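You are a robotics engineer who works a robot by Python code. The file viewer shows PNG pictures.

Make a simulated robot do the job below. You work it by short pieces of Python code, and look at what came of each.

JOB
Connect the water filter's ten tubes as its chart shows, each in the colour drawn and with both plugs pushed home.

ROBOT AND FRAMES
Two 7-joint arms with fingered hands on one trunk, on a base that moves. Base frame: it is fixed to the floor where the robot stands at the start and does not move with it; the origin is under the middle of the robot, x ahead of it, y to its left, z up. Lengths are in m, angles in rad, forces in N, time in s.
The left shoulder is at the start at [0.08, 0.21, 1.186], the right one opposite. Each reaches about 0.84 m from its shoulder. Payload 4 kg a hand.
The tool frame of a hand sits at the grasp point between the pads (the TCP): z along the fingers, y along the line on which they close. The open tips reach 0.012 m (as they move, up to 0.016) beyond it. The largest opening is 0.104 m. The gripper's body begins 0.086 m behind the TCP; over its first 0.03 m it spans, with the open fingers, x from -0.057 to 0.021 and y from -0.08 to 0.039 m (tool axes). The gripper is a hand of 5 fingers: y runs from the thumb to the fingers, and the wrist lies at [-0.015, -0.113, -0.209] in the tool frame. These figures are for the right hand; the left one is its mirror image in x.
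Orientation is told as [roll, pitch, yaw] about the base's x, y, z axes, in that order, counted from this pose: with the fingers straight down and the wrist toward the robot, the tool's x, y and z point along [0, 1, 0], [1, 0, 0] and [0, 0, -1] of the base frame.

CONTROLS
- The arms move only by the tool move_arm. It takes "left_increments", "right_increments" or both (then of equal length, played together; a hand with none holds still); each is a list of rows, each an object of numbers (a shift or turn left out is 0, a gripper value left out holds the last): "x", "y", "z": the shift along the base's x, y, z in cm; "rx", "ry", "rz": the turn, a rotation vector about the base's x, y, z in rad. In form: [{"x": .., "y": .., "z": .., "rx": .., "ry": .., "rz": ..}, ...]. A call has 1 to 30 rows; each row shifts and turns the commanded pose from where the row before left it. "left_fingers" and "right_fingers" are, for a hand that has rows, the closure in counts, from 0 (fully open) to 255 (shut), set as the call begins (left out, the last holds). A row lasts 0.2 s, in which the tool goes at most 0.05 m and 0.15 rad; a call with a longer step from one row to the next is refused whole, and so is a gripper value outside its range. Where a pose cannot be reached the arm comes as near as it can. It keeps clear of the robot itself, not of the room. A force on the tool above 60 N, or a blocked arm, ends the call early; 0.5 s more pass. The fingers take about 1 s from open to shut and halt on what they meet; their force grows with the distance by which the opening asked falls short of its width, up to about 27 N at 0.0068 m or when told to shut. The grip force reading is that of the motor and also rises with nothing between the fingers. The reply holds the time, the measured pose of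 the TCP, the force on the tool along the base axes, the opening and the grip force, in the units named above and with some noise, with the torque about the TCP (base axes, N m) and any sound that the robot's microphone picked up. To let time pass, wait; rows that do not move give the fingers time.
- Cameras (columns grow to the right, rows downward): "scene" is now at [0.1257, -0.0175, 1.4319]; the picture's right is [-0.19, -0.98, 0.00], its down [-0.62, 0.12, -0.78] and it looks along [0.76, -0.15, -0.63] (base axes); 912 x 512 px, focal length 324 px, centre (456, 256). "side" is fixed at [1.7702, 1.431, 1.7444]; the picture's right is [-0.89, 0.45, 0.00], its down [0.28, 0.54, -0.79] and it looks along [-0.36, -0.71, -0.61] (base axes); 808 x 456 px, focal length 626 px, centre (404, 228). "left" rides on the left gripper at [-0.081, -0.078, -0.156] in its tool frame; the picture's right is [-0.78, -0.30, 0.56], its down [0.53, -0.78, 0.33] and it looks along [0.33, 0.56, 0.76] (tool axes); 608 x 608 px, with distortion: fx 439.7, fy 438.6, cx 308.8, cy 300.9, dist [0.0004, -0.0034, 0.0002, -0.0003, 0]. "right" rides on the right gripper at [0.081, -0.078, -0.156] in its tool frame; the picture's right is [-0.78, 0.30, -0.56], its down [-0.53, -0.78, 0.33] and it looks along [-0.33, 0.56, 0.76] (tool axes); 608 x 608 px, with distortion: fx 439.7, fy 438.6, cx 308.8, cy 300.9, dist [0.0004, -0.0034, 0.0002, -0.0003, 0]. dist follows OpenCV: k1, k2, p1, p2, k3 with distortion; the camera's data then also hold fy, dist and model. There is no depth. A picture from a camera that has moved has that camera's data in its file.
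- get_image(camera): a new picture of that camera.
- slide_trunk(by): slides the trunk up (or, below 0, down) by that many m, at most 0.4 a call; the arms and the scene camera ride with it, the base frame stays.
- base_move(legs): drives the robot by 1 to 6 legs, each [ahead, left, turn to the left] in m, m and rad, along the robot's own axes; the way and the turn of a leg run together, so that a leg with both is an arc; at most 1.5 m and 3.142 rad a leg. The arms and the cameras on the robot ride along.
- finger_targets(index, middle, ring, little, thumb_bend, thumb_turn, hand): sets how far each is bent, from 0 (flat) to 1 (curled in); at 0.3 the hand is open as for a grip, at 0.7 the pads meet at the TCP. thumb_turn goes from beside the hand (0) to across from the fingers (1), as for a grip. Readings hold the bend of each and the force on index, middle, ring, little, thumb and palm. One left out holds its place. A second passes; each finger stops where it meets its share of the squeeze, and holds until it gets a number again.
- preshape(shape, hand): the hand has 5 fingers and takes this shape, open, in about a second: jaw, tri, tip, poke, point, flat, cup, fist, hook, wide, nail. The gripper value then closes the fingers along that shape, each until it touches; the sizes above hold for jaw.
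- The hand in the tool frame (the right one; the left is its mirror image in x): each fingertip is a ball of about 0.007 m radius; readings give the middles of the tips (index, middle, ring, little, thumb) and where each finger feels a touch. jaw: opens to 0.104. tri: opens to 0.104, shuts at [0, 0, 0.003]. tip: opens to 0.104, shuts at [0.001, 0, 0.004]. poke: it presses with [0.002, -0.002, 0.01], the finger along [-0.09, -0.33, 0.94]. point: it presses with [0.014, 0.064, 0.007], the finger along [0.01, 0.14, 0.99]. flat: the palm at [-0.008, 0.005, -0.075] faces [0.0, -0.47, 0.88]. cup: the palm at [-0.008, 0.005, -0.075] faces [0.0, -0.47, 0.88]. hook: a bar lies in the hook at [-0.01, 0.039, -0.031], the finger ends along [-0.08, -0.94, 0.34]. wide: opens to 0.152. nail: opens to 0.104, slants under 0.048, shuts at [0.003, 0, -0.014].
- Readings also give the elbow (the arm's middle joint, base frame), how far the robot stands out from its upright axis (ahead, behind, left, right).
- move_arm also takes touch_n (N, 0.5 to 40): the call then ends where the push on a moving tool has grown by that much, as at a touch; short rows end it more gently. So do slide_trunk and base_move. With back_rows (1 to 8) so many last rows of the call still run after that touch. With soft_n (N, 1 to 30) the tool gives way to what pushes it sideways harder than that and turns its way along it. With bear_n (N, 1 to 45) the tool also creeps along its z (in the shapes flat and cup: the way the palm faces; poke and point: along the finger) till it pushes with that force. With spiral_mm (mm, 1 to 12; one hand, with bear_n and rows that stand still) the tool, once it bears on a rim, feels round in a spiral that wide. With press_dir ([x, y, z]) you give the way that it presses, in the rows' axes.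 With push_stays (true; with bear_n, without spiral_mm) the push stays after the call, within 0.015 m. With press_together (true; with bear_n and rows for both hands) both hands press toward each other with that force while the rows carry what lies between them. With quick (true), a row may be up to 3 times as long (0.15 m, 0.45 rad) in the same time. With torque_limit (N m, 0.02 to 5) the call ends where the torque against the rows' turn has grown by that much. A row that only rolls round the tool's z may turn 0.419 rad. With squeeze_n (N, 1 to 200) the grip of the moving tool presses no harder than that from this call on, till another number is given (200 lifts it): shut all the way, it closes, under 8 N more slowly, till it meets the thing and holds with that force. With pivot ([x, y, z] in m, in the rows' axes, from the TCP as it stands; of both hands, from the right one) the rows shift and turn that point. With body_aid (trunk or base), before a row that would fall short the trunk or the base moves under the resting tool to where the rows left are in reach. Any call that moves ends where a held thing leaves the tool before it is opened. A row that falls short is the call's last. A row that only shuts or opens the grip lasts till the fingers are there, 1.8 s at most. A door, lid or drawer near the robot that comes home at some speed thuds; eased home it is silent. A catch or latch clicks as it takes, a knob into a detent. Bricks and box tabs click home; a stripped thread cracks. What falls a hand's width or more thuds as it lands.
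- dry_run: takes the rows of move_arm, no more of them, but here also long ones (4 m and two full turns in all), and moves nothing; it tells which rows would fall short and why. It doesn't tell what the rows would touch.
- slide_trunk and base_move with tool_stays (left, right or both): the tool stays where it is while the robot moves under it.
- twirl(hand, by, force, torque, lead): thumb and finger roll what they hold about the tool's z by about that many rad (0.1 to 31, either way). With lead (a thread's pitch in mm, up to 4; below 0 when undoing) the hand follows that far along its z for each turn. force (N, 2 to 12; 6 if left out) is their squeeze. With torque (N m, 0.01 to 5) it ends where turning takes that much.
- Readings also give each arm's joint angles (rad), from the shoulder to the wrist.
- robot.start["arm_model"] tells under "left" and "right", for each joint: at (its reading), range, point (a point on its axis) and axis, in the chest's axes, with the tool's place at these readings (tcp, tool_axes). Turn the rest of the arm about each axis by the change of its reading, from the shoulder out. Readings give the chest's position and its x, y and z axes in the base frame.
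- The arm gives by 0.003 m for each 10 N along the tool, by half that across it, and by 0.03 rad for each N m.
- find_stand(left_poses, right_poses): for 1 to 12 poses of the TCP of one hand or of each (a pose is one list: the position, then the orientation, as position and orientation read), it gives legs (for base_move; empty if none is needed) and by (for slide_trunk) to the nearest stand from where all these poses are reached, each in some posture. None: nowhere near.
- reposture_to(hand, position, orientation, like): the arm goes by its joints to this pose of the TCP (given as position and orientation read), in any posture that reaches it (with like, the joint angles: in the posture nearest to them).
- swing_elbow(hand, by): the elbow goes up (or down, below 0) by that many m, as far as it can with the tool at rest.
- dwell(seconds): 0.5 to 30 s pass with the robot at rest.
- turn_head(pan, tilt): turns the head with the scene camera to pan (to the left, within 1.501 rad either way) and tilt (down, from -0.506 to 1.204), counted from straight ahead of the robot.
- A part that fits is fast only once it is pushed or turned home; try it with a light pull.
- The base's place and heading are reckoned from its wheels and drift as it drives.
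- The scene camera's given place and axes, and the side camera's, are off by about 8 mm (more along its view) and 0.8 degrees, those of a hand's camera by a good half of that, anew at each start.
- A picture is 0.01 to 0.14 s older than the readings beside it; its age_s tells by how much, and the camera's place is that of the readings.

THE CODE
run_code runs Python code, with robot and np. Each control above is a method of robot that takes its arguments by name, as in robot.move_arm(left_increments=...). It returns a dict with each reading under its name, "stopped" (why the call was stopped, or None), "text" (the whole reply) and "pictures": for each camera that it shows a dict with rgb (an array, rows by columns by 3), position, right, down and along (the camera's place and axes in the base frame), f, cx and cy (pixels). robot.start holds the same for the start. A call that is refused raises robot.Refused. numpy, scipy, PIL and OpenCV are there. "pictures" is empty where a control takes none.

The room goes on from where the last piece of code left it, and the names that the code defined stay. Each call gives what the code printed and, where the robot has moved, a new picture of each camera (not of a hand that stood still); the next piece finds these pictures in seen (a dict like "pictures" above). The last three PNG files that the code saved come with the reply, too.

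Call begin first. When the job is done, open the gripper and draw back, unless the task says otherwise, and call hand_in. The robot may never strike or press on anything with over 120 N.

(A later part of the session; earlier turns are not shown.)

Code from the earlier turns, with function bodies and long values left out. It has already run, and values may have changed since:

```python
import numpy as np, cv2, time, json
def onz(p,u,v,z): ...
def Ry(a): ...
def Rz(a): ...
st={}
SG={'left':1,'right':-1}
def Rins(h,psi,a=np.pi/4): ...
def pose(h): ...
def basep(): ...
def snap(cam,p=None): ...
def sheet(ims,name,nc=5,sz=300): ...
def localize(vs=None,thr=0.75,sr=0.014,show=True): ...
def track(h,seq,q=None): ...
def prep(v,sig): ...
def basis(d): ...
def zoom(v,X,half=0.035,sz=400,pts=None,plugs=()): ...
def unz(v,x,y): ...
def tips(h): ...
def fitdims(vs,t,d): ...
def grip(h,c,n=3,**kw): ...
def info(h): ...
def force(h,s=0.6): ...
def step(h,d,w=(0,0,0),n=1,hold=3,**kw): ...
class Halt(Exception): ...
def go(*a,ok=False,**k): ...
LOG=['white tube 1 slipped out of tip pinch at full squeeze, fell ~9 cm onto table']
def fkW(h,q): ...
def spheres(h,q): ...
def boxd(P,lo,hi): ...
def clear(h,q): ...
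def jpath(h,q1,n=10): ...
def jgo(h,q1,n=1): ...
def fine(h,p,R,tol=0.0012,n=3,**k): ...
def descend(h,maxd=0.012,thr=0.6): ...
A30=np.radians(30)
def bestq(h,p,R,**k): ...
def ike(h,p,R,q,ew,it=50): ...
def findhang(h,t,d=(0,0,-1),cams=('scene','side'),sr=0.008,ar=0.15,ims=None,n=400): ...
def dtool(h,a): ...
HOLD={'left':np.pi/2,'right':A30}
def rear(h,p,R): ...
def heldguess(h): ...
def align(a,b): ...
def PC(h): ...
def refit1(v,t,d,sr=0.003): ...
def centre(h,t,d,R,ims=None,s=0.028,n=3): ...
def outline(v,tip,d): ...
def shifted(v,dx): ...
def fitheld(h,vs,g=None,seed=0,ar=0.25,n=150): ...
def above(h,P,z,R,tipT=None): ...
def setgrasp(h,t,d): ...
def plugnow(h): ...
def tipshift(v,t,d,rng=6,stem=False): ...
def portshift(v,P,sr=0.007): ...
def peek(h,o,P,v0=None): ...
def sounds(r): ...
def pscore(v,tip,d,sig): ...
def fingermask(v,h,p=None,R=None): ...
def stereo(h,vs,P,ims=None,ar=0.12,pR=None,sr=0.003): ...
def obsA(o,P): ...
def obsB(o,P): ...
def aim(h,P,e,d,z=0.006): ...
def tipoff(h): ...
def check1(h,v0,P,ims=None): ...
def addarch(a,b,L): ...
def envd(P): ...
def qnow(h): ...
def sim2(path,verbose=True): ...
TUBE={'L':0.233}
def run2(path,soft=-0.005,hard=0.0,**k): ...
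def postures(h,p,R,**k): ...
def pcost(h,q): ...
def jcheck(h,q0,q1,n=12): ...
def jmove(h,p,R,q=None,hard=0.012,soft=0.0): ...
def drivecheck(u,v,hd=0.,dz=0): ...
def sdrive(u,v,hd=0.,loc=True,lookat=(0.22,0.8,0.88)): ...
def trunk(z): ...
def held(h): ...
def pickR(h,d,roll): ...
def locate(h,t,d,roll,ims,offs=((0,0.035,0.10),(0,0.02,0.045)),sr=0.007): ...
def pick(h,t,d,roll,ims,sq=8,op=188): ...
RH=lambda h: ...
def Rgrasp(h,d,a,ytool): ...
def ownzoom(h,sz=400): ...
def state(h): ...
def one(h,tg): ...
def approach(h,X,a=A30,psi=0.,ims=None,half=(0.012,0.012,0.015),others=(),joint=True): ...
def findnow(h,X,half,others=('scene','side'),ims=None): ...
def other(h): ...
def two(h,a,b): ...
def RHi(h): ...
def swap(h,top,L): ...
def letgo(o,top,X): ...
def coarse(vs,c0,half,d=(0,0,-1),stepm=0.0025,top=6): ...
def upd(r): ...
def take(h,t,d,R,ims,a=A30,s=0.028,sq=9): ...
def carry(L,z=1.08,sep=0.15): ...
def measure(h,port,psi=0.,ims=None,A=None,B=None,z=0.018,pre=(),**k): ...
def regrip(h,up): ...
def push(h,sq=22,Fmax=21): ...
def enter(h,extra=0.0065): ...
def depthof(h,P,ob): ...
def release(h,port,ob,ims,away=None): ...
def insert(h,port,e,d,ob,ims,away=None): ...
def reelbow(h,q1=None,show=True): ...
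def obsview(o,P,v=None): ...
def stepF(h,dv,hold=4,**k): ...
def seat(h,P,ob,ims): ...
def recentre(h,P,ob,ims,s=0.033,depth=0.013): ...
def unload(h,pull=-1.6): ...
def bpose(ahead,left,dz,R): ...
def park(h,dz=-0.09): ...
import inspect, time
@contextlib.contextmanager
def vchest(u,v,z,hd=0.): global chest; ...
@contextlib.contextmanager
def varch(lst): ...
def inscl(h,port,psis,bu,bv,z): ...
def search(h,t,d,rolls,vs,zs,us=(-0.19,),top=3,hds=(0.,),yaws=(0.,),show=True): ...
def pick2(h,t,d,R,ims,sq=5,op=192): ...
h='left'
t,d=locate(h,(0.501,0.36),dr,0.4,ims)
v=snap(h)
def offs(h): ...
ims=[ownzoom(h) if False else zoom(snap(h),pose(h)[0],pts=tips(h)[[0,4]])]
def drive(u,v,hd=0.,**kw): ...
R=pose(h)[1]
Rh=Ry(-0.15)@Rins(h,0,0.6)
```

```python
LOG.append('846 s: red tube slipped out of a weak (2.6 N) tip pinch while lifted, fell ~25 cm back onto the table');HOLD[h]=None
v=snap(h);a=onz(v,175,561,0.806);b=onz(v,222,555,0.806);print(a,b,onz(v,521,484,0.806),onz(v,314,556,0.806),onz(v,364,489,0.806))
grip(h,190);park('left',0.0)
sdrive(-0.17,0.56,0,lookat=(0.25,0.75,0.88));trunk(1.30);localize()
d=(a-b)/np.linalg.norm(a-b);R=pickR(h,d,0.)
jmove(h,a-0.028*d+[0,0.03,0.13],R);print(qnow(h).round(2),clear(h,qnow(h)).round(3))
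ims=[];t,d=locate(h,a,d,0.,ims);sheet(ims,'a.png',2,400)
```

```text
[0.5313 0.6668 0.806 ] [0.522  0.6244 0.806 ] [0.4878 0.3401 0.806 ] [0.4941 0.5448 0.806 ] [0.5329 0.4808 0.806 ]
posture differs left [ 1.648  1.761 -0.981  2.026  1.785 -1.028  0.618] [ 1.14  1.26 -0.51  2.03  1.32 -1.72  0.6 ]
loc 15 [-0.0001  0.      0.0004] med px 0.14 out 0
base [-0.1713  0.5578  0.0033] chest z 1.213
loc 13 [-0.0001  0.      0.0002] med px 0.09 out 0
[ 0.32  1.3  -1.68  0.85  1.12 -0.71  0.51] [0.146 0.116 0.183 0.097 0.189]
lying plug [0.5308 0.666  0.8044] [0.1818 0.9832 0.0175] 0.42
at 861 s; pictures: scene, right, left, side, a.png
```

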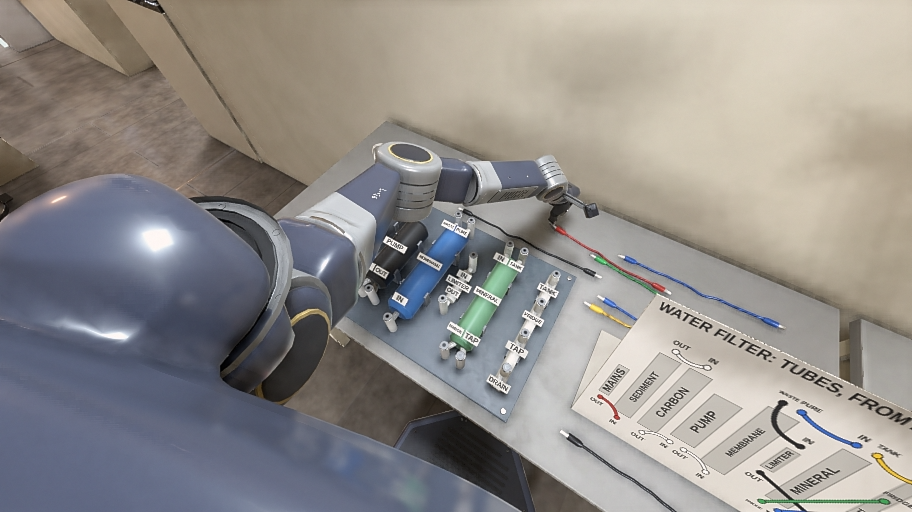

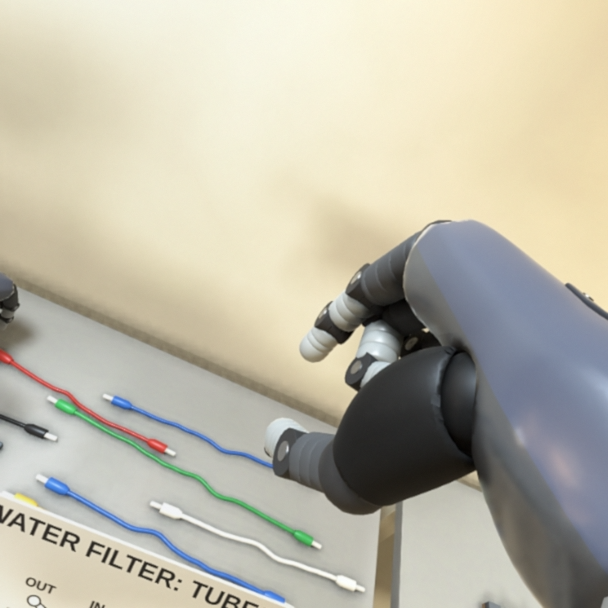

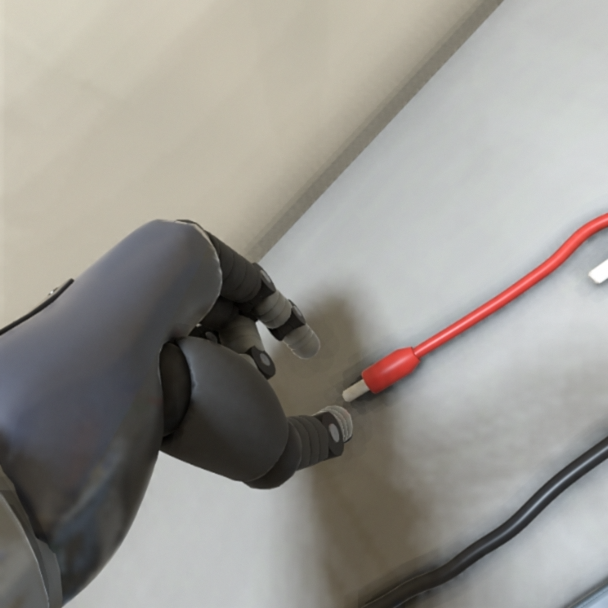

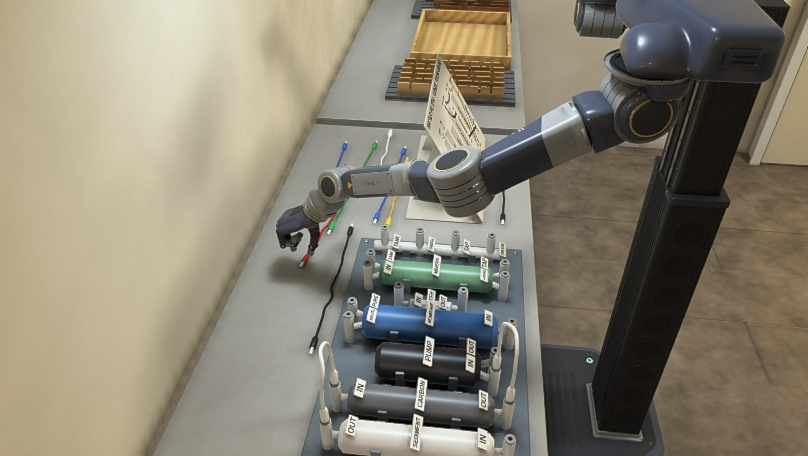

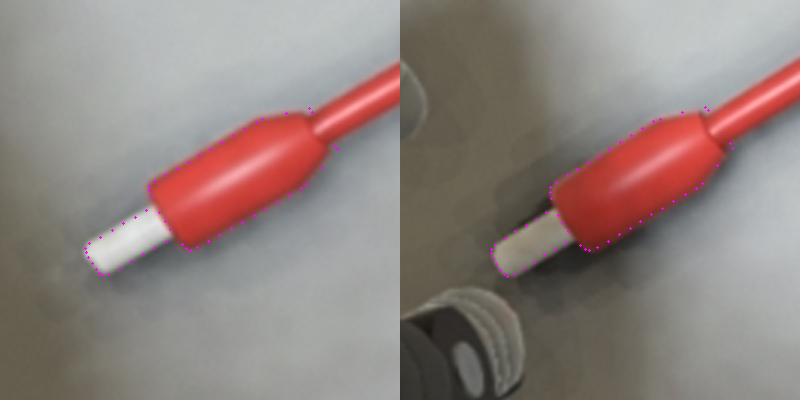

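```python
def PCN(h): return np.array([-SG[h]*0.002,-0.001,-0.0143])
ims=[];R=pickR(h,np.r_[d[:2],0]/np.linalg.norm(d[:2]),0.);G=t-0.028*d;G[2]=0.806
upd(robot.preshape(shape='nail',hand=h));grip(h,195,n=4);info(h)
fine(h,G+[0,0,0.02]-R@PCN(h),R,ds=0.01)
fine(h,G+[0,0,0.009]-R@PCN(h),R,ds=0.005,tol=0.001)
ok=descend(h,0.016,0.6);print(ok,(pose(h)[0]+pose(h)[1]@PCN(h)-G)*1000);info(h);print(st.get(h+'_touch'))
r=grip(h,195,n=3,bear_n=3);info(h);print(st.get(h+'_touch'))
ims.append(zoom(snap(h),G,plugs=[(t,d)],pts=tips(h)[[0,4]]))
r=grip(h,255,n=8,squeeze_n=5,bear_n=3);print(r['stopped']);info(h);state(h);print(offs(h))
ims.append(zoom(snap(h),G,pts=tips(h)[[0,4]]))
step(h,(0,0,0.024),n=3);info(h);state(h);print(offs(h))
ims.append(zoom(snap(h),pose(h)[0]+R@PCN(h),pts=tips(h)[[0,4]]))
sheet(ims,'a.png',3,500)
```

```text
left p [0.524  0.6583 0.8528] F [ 0.1  0.  -0. ] gap 0.024 grip 0.0 ff [0.0, 0.0, 0.0, 0.1, 0.0, 0.0] tips [-0.0019, 0.0192, -0.0144] [-0.0036, -0.0202, -0.0152]
True [-0.6753 -0.8375  0.9867]
left p [0.5265 0.6395 0.7927] F [ 0.4 -0.2  0.8] gap 0.0246 grip 0.0 ff [1.2, 0.0, 0.0, 0.0, 0.1, 0.0] tips [-0.0031, 0.0185, -0.0138] [-0.0036, -0.0202, -0.0152]
[[-0.0063, 0.0151, -0.0073], None, None, None, None]
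left p [0.527  0.6395 0.7927] F [0.1 0.1 1.9] gap 0.0244 grip 0.1 ff [3.3, 0.0, 0.0, 0.0, 0.0, 0.0] tips [-0.002, 0.0194, -0.0141] [-0.0036, -0.0202, -0.0152]
[[-0.0061, 0.0152, -0.0075], None, None, None, None]
None
left p [0.527  0.6394 0.7925] F [ 0.6 -0.1  3.1] gap 0.0088 grip 5.1 ff [7.0, 0.0, 0.0, 0.0, 4.2, 0.1] tips [-0.0041, 0.0093, -0.0135] [-0.0017, -0.0131, -0.0152]
left 878 gap 0.0088 ff 7.0 4.2 touch [[-0.0049, 0.0085, -0.011], [-0.0035, -0.0073, -0.0152]]
[-1.3  2.5  1.3]
left p [0.5286 0.6393 0.8153] F [-0.2 -0.1 -0.4] gap 0.0082 grip 4.9 ff [4.2, 0.0, 0.1, 0.0, 4.0, 0.0] tips [-0.0041, 0.0093, -0.0135] [-0.0029, -0.0129, -0.0151]
left 879 gap 0.0082 ff 4.2 4.0 touch [[-0.0039, 0.0054, -0.0134], [-0.0029, -0.0065, -0.0148]]
[0.1 1.3 0.2]
at 879 s; pictures: scene, left, side, a.png
```

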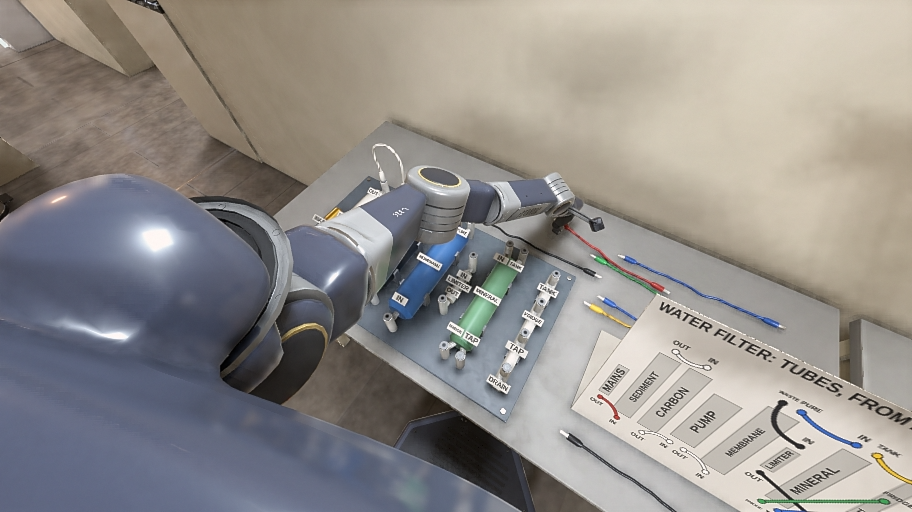

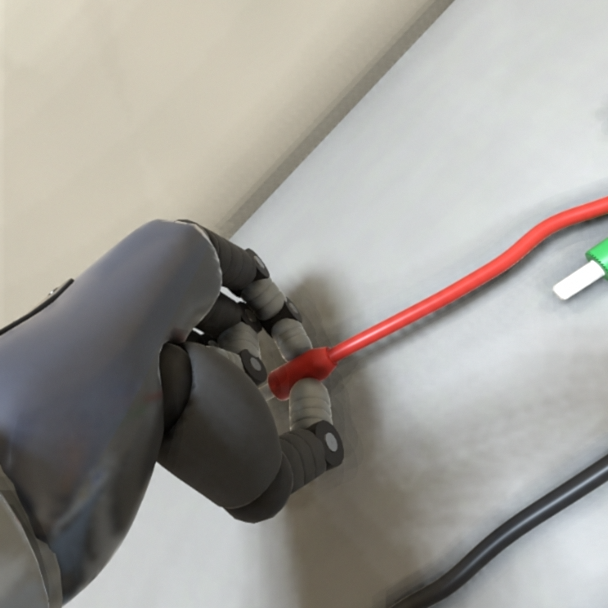

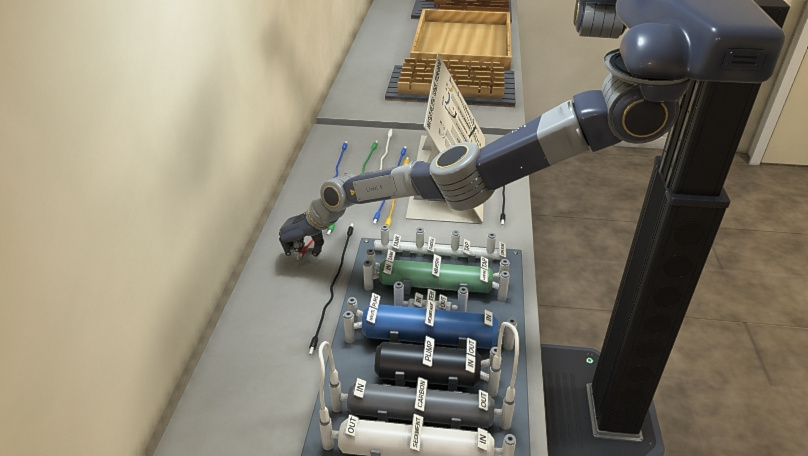

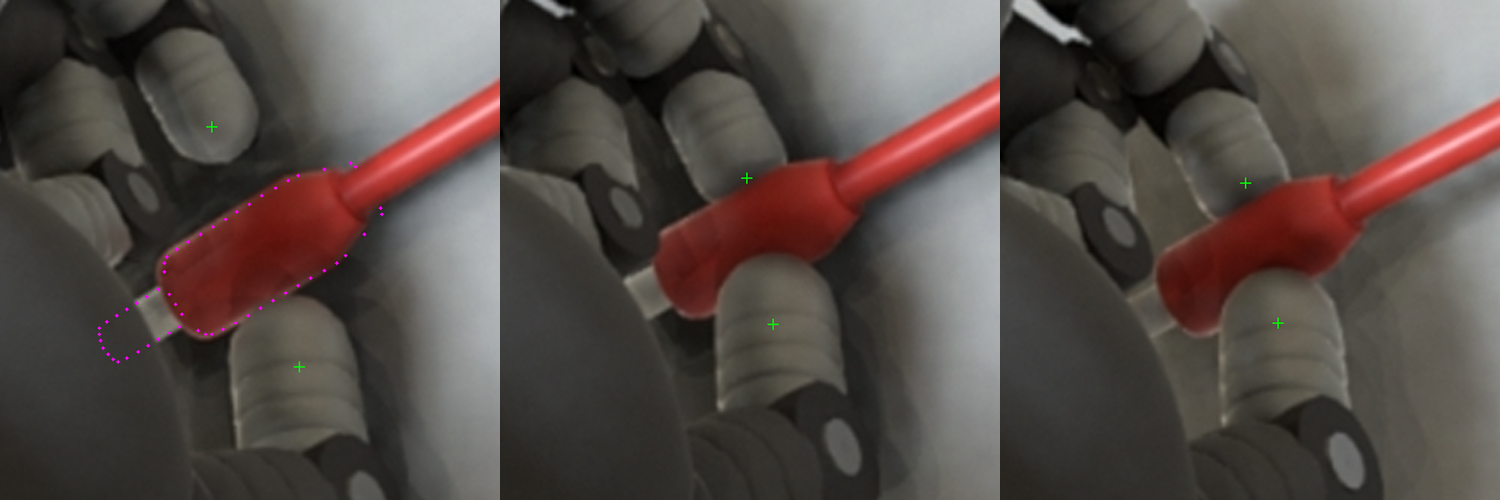

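```python
HOLD[h]=np.pi/2;ims=[]
grip(h,255,n=3,squeeze_n=8);state(h);print(offs(h))
c=pose(h)[0]+pose(h)[1]@PCN(h)+[0,0,0.025];dh=np.r_[d[:2],0]/np.linalg.norm(d[:2])
for roll in(0,0.5,-0.4,0.5,0):
    Rk=pickR(h,dh,roll);run2([one(h,(c-Rk@PCN(h),Rk))],hold=3,hard=-0.01);state(h);print(roll,offs(h))
    ims.append(zoom(snap(h),c,pts=tips(h)[[0,4]]))
sheet(ims,'a.png',5,320)
```

```text
left 880 gap 0.0078 ff 6.7 6.7 touch [[-0.0036, 0.0047, -0.0139], [-0.0031, -0.0071, -0.0153]]
[0.3 1.1 0.3]
left 881 gap 0.0077 ff 6.7 6.8 touch [[-0.0038, 0.0053, -0.0143], [-0.0025, -0.0064, -0.0148]]
0 [0.5 1.7 0.3]
left 882 gap 0.0077 ff 6.9 6.7 touch [[-0.0043, 0.0049, -0.0144], [-0.0027, -0.0066, -0.0147]]
0.5 [0.1 1.4 0.3]
left 885 gap 0.0074 ff 6.8 6.7 touch [[-0.0037, 0.0039, -0.0139], [-0.0037, -0.0075, -0.0146]]
-0.4 [ 0.5  0.  -0.1]
left 888 gap 0.0073 ff 7.1 7.2 touch [[-0.0044, 0.0046, -0.0142], [-0.0044, -0.0078, -0.0147]]
0.5 [-0.3  0.3  0.3]
left 890 gap 0.0073 ff 7.1 7.2 touch [[-0.0034, 0.0052, -0.0145], [-0.0047, -0.0078, -0.0148]]
0 [0.1 0.6 0.1]
at 890 s; pictures: scene, left, side, a.png
```

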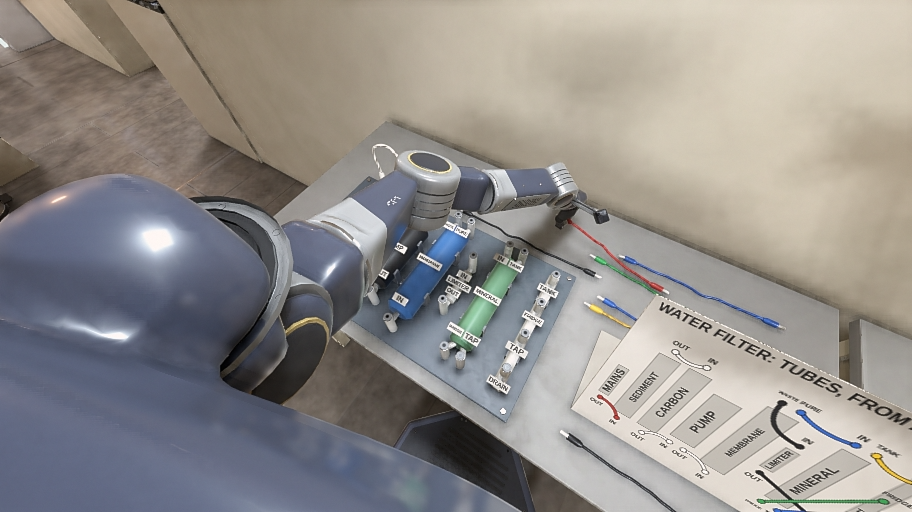

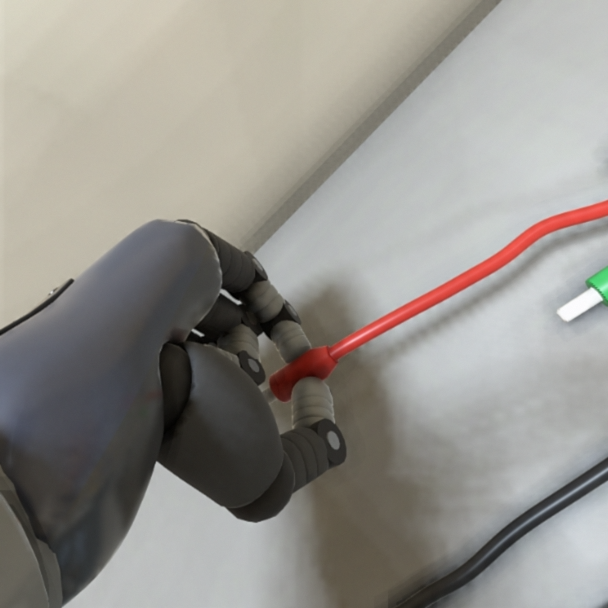

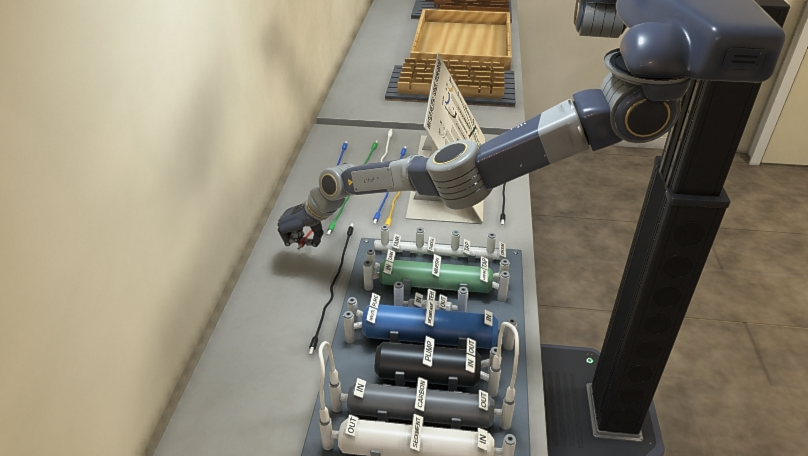

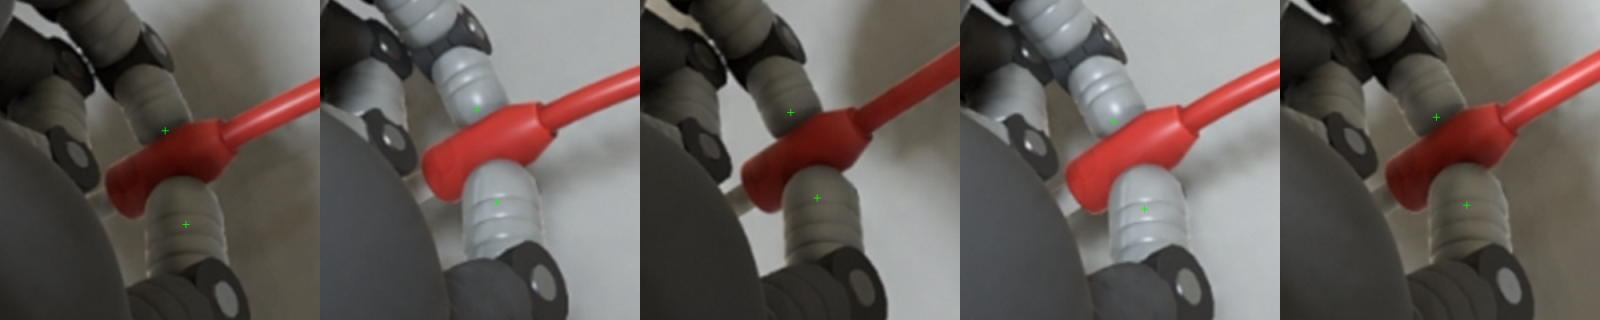

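```python
def nl(h,c,roll,pitch=0.,yaw=0.):
    R=Rz(yaw)@Ry(-pitch)@Rins(h,0,roll);return one(h,(np.array(c)-R@PCN(h),R))
path=[nl(h,(0.51,0.62,0.95),-0.25,0.05,-0.1),nl(h,(0.48,0.60,1.08),-0.5,0.15),nl(h,(0.45,0.62,1.20),-0.6,0.25)]
sim2(path)
for p_ in path:
    run2([p_],ds=0.02,dr=0.08);state(h);print(offs(h),qnow(h).round(2))
```

```text
ik 0.0000 arms 0.313 tab/filt/chart/wall/tubes [0.097 0.085 0.116 0.102 0.185] span 0.000
ik 0.0000 arms 0.192 tab/filt/chart/wall/tubes [0.189 0.13  0.103 0.121 0.199] span 0.000
ik 0.0000 arms 0.172 tab/filt/chart/wall/tubes [0.317 0.234 0.127 0.152 0.249] span 0.000
left 892 gap 0.0073 ff 7.1 7.0 touch [[-0.0025, 0.0045, -0.0134], [-0.0029, -0.0074, -0.0152]]
[0.  0.4 0.5] [ 0.09  1.34 -1.84  0.86  0.79 -0.94  1.  ]
left 894 gap 0.0064 ff 7.0 7.1 touch [[-0.0028, 0.0051, -0.0136], [-0.0027, -0.0085, -0.0153]]
[ 0.  -0.1 -0.6] [-0.01  1.6  -1.85  1.06  0.8  -1.41  1.11]
left 896 gap 0.0063 ff 7.1 7.1 touch [[-0.0031, 0.0052, -0.0144], [-0.0029, -0.008, -0.0152]]
[-0.2  0.2 -0.9] [ 0.06  1.83 -1.79  1.29  0.84 -1.63  1.08]
at 896 s; pictures: scene, left, side
```

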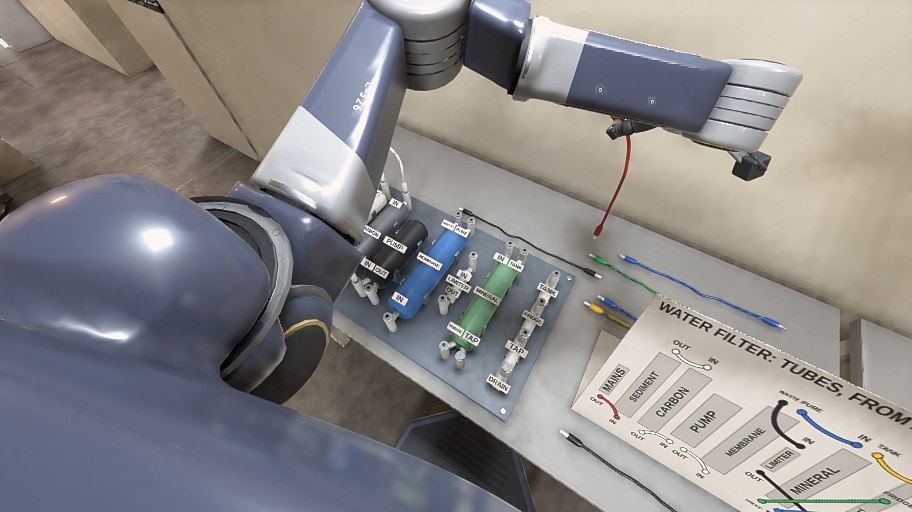

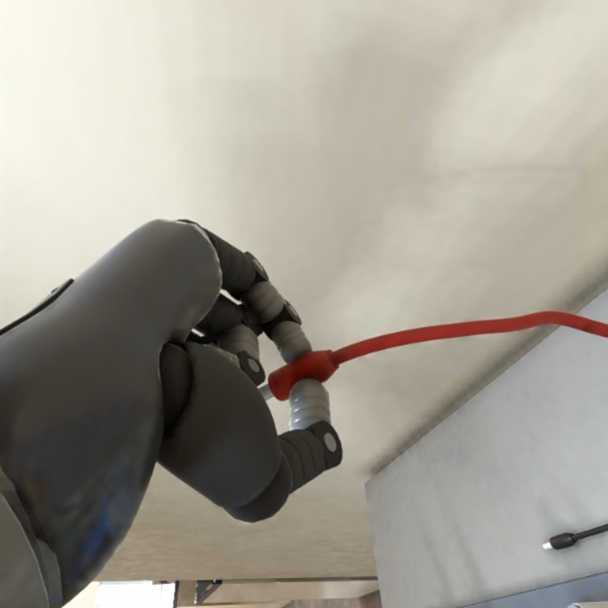

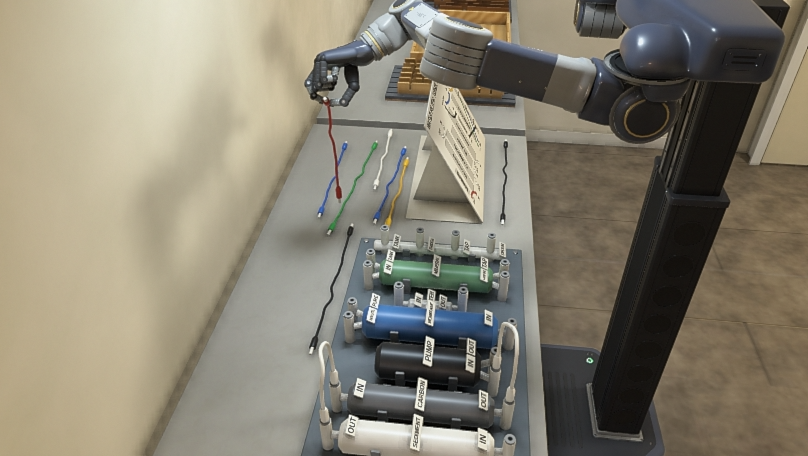

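```python
trunk(1.39);sdrive(-0.26,0.78,0,lookat=(0.25,0.8,0.95));state(h);print(offs(h))
top=np.array([0.28,0.86,1.27])
run2([nl(h,top,-0.55,0.3)],ds=0.02);state(h);print(offs(h),qnow(h).round(2))
o='right';grip(o,165,n=1)
X=top+[0,-0.06,-0.285]
jmove(o,X+[-0.02,-0.10,0.04],Rins(o,0,A30));state(h);print(offs(h))
vs=[snap(c) for c in(o,'scene','side')]
sheet([zoom(v,X+[0,0,0.02],half=0.07,pts=[X]) for v in vs],'a.png',3,400)
```

```text
loc 16 [-0.0001 -0.0014 -0.001 ] med px 0.13 out 0
base [-0.2605  0.7843  0.0011] chest z 1.391
left 903 gap 0.007 ff 7.5 7.6 touch [[-0.0048, 0.0053, -0.0139], [-0.004, -0.0075, -0.0149]]
[-0.3  0.6 -0. ]
left 904 gap 0.007 ff 7.6 7.6 touch [[-0.0034, 0.0047, -0.0146], [-0.0037, -0.0076, -0.0152]]
[-0.5  0.6 -0.6] [ 0.19  1.84 -1.76  1.68  0.82 -1.78  1.34]
left 911 gap 0.0065 ff 7.6 7.6 touch [[-0.0031, 0.0049, -0.0141], [-0.0032, -0.0076, -0.0151]]
[-0.6  0.6 -0.6]
at 911 s; pictures: scene, right, left, side, a.png
```

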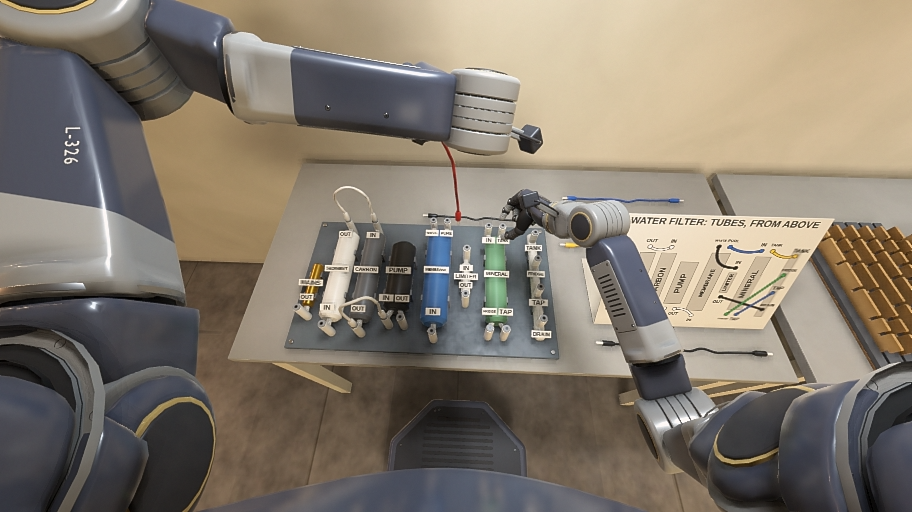

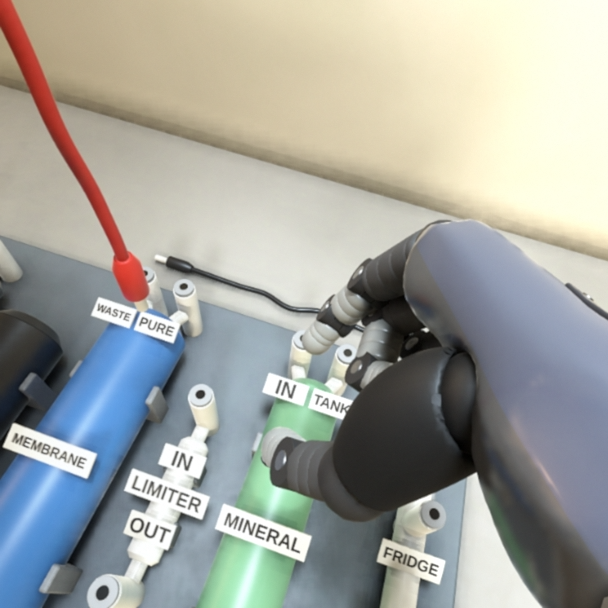

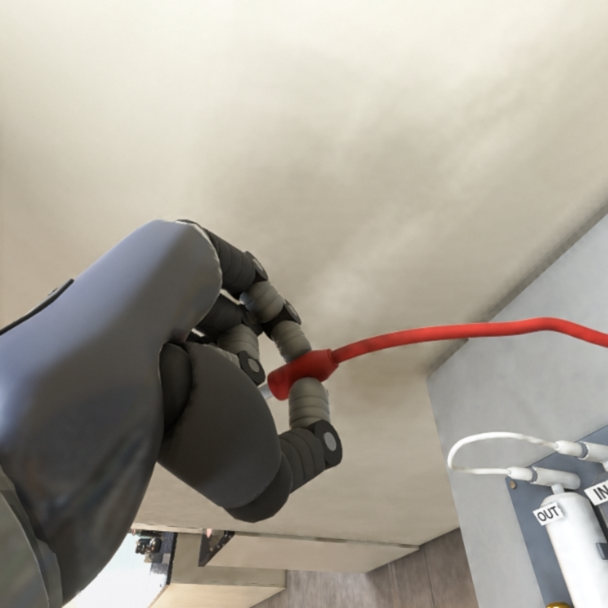

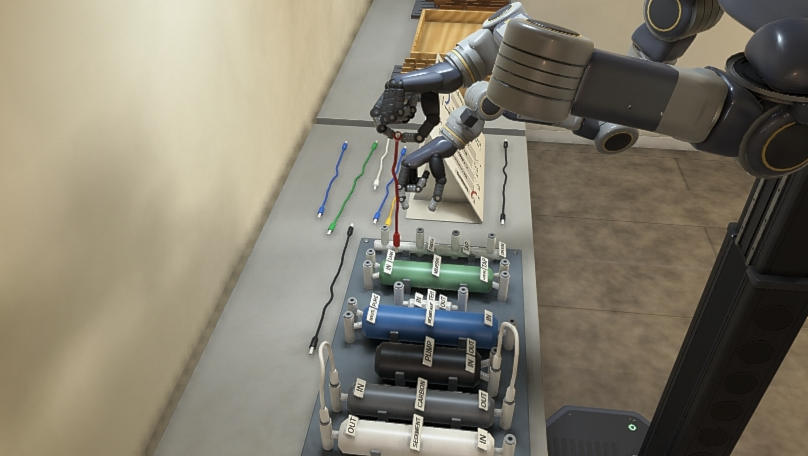

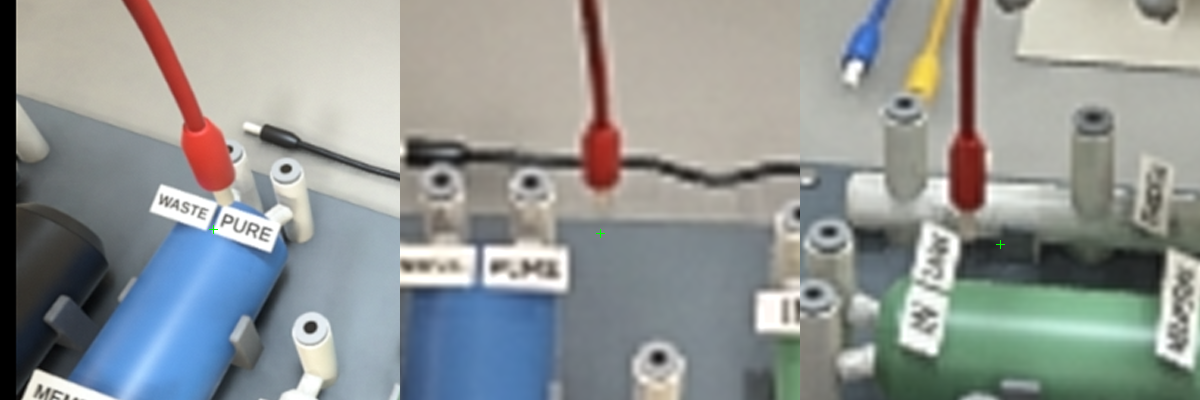

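```python
def grab(o,X,half=(0.02,0.02,0.02),ims=None,psi=0.,others=('scene','side')):
    ims=[] if ims is None else ims
    t,d,s=findnow(o,X,half,others)
    if s<0.2: raise Halt('plug not found')
    R=Rins(o,psi,A30);Rg=align((0,0,-1),d)@R;out=Rz(psi)@np.array([0,SG[o],0.])
    run2([one(o,(t-0.028*d+0.032*out-Rg@PC(o),Rg))],hold=2,ds=0.02)
    t2,d2,s=findnow(o,t,(0.005,0.005,0.005),others,ims)
    if s<0.2 or np.linalg.norm(t2-t)>0.009: raise Halt('second look differs')
    take(o,t2,d2,R,ims);print(offs(o))
ims=[]
try: grab(o,X+[0.012,0,0.004],(0.012,0.012,0.012),ims)
finally: sheet(ims,'a.png',5,320);state(h)
```

```text
hanging [0.2918 0.8008 0.9883] [ 0.0197  0.0194 -0.9996] 0.44
hanging [0.2929 0.801  0.9885] [ 0.0696  0.0398 -0.9968] 0.43
 err mm [-1.5 -0.4 -1.2] lat 0.5 0.38
right 918 gap 0.0083 ff 3.2 3.1 touch [[0.0023, 0.0054, 0.0051], [0.0017, -0.006, 0.0037]]
right 918 gap 0.0047 ff 6.0 5.7 touch [[0.0022, 0.0062, 0.0063], [0.0017, -0.0059, 0.0049]]
[0.6 1.  2.3]
left 918 gap 0.0065 ff 7.1 7.1 touch [[-0.0028, 0.0047, -0.0139], [-0.0033, -0.0081, -0.0144]]
at 918 s; pictures: scene, right, side, a.png
```

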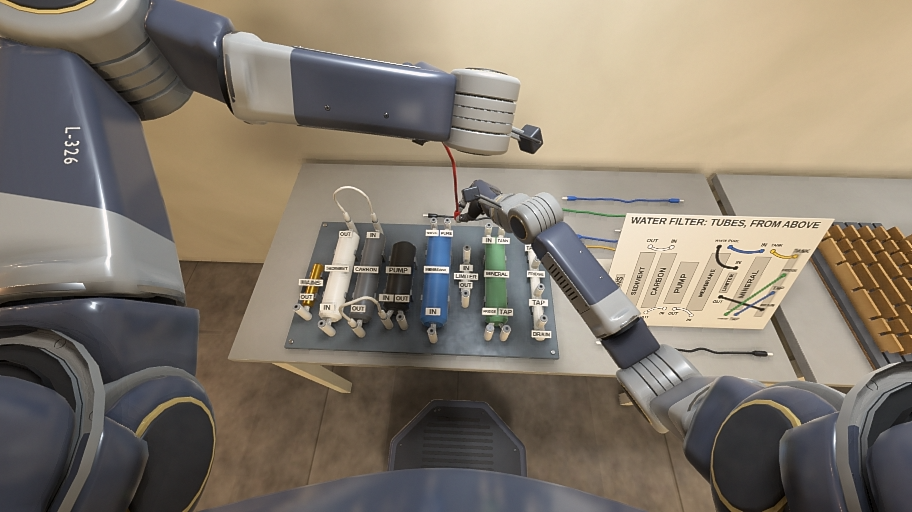

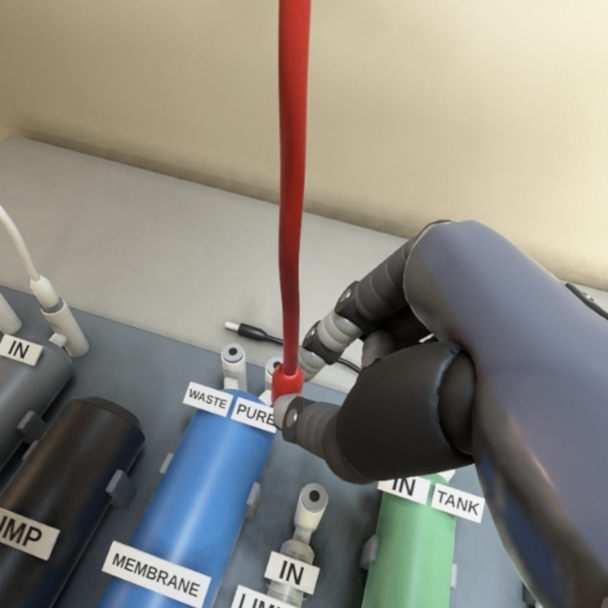

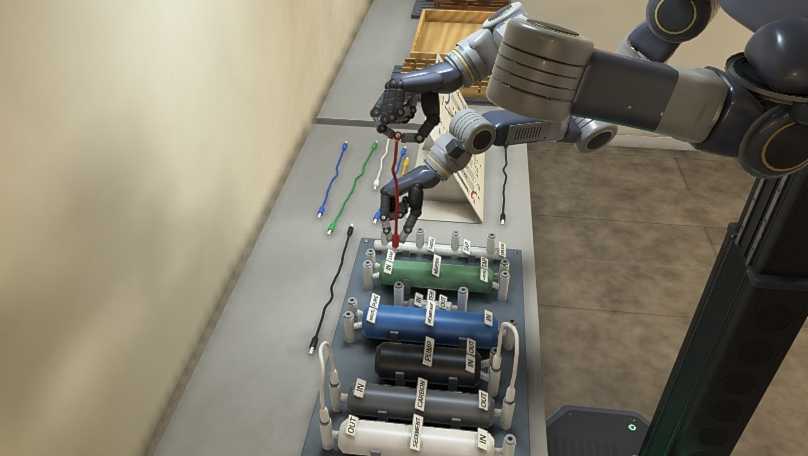

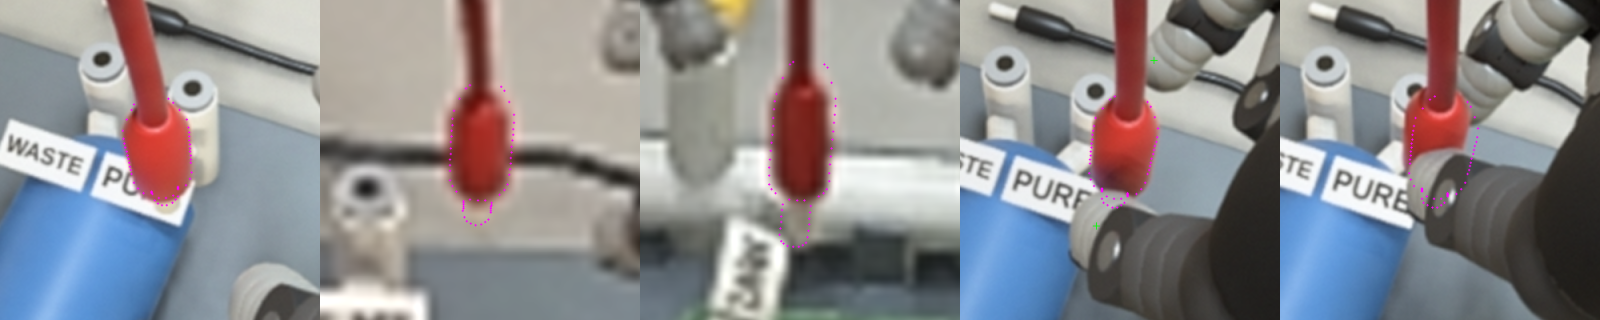

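```python
def offm(h,n=4):
    a=[]
    for i in range(n):
        upd(robot.dwell(seconds=0.5));x=offs(h)
        if x is not None: a.append(x)
    return np.mean(a,0).round(1)
print(offm(o));info(o);state(o)
top=np.array([0.28,0.80,1.25]);path=swap(o,top,0.233);sim2(path)
```

```text
[1.2 0.8 1.7]
right p [0.2928 0.797  1.0198] F [-0.1 -0.1 -0.1] gap 0.0072 grip 6.6 ff [6.4, 0.0, 0.1, 0.0, 6.7, 0.0] tips [0.0006, 0.011, 0.0038] [0.0025, -0.0116, 0.0025]
right 920 gap 0.0072 ff 6.4 6.7 touch [[0.0027, 0.0059, 0.0048], [0.0033, -0.0049, 0.0046]]
ik 0.0000 arms 0.052 tab/filt/chart/wall/tubes [0.249 0.163 0.226 0.332 0.195] span 0.188
ik 0.0000 arms 0.062 tab/filt/chart/wall/tubes [0.252 0.166 0.217 0.34  0.096] span 0.192
at 920 s; pictures: scene, side
```

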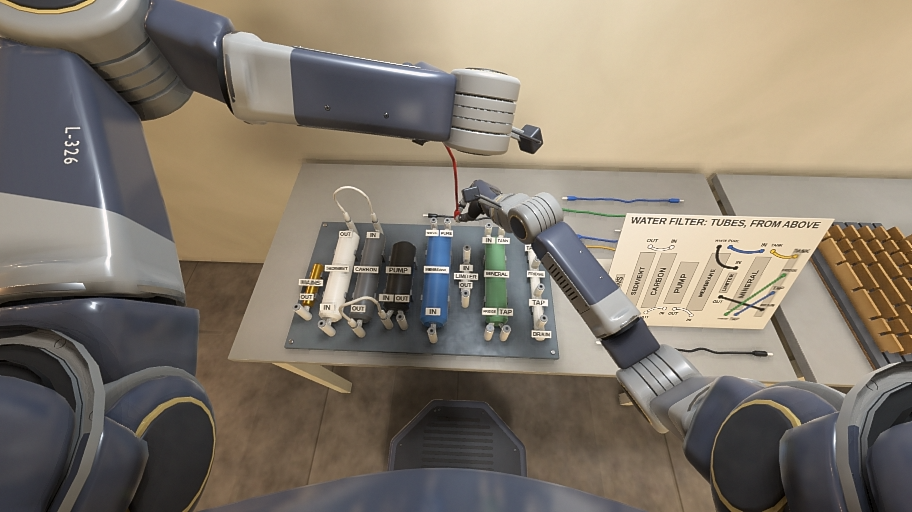

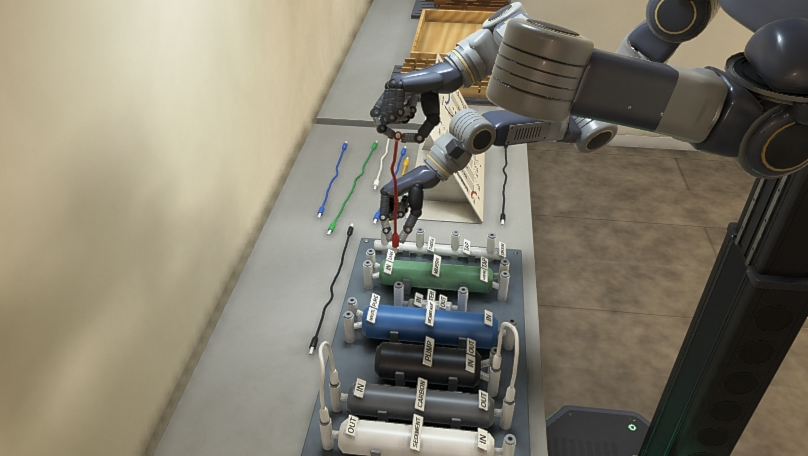

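```python
def latoff(h,n=3):
    a=HOLD[h] if HOLD[h] is not None else A30;lt=np.array([-SG[h]*np.cos(a),0,np.sin(a)]);A=[];B=[]
    for i in range(n):
        if i: upd(robot.dwell(seconds=0.5))
        tc=st.get(h+'_touch');ft=np.array(st[h+'_fingertips'])
        if not tc or tc[0] is None or tc[4] is None: continue
        m=(np.array(tc[0])+tc[4])/2;A.append((m-(ft[0]+ft[4])/2)@lt);B.append((m-PC(h))@lt)
    if not A: return None,lt
    print('  lat by tips %.1f by pc %.1f gap %.4f'%(np.mean(A)*1000,np.mean(B)*1000,st[h+'_finger_gap']),st[h+'_finger forces'][0])
    return (np.mean(A)+np.mean(B))/2,lt
def settle(h,sq=9,tries=3,tol=0.0008):
    for k in range(tries):
        e,lt=latoff(h)
        if e is None: raise Halt('no touch')
        if abs(e)<tol: break
        grip(h,195,n=2);p,R=pose(h);fine(h,p+R@lt*e*0.85,R,tol=0.0004,ds=0.004,n=3);print('  moved',((pose(h)[0]-p)@(R@lt)*1000).round(1))
        grip(h,255,n=5,squeeze_n=4)
        if not held(h) and st[h+'_finger_gap']<0.003: raise Halt('missed')
        grip(h,255,n=3,squeeze_n=sq)
    else: latoff(h)
    state(h)
settle(o);sheet([ownzoom(o)],'a.png',1,400)
```

```text
lat by tips 2.2 by pc 2.5 gap 0.0071 6.0
  moved 1.4
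  lat by tips 2.0 by pc 2.0 gap 0.0027 8.5
  moved -0.1
  lat by tips -0.2 by pc -0.2 gap 0.0084 8.7
right 939 gap 0.0084 ff 8.7 8.7 touch [[0.0014, 0.003, 0.0035], [-0.0004, -0.0075, 0.0035]]
at 939 s; pictures: scene, side, a.png
```

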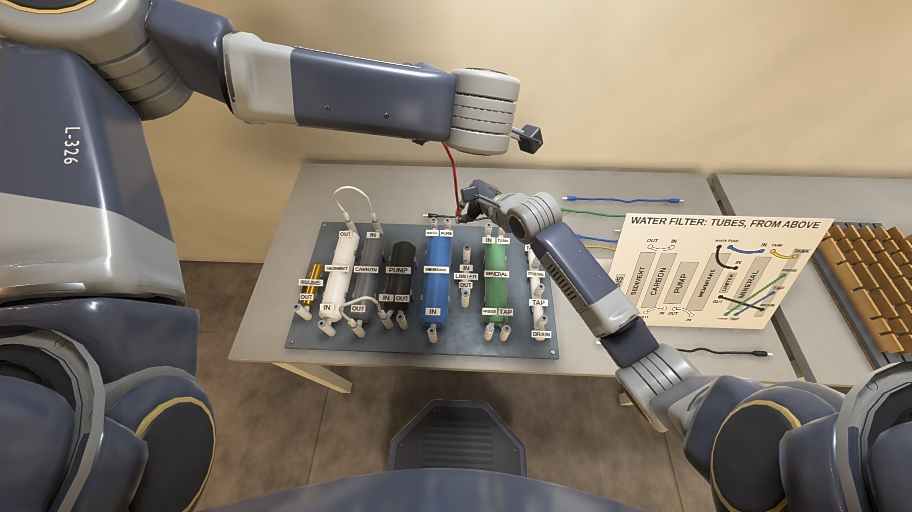

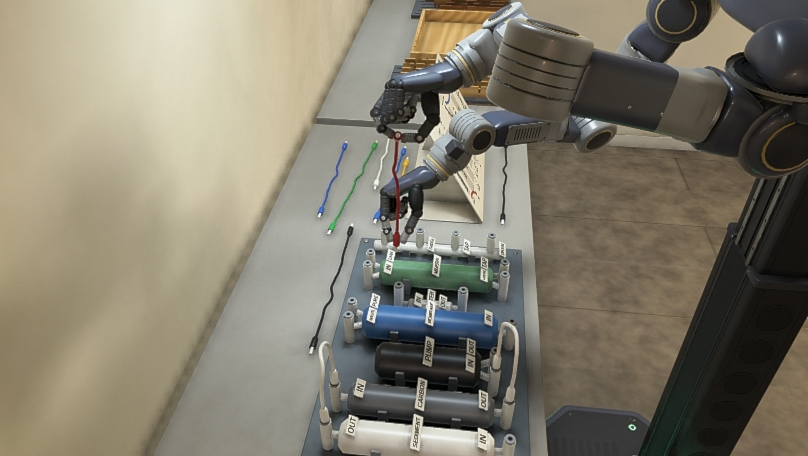

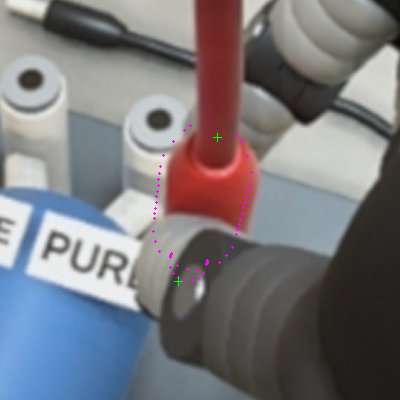

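```python
run2(path,ds=0.025);state(o);state(h);print(offs(o))
X=top+[-0.02,0.106,-0.225]
letgo(h,top,X);state(o);print(offs(o))
vs=[snap(c) for c in(h,'scene','side')]
sheet([zoom(v,X+[0,0,0.02],half=0.07,pts=[X]) for v in vs],'a.png',3,400)
```

```text
right 944 gap 0.0066 ff 8.5 8.4 touch [[0.0009, 0.0053, 0.0041], [-0.0001, -0.0067, 0.0032]]
left 944 gap 0.0067 ff 7.1 7.2 touch [[-0.0026, 0.0056, -0.0138], [-0.003, -0.0077, -0.015]]
[0.  1.4 0.4]
right 953 gap 0.0065 ff 8.4 8.5 touch [[0.0015, 0.005, 0.0046], [0.0, -0.0064, 0.0027]]
[0.4 1.4 0.4]
at 953 s; pictures: scene, right, left, side, a.png
```

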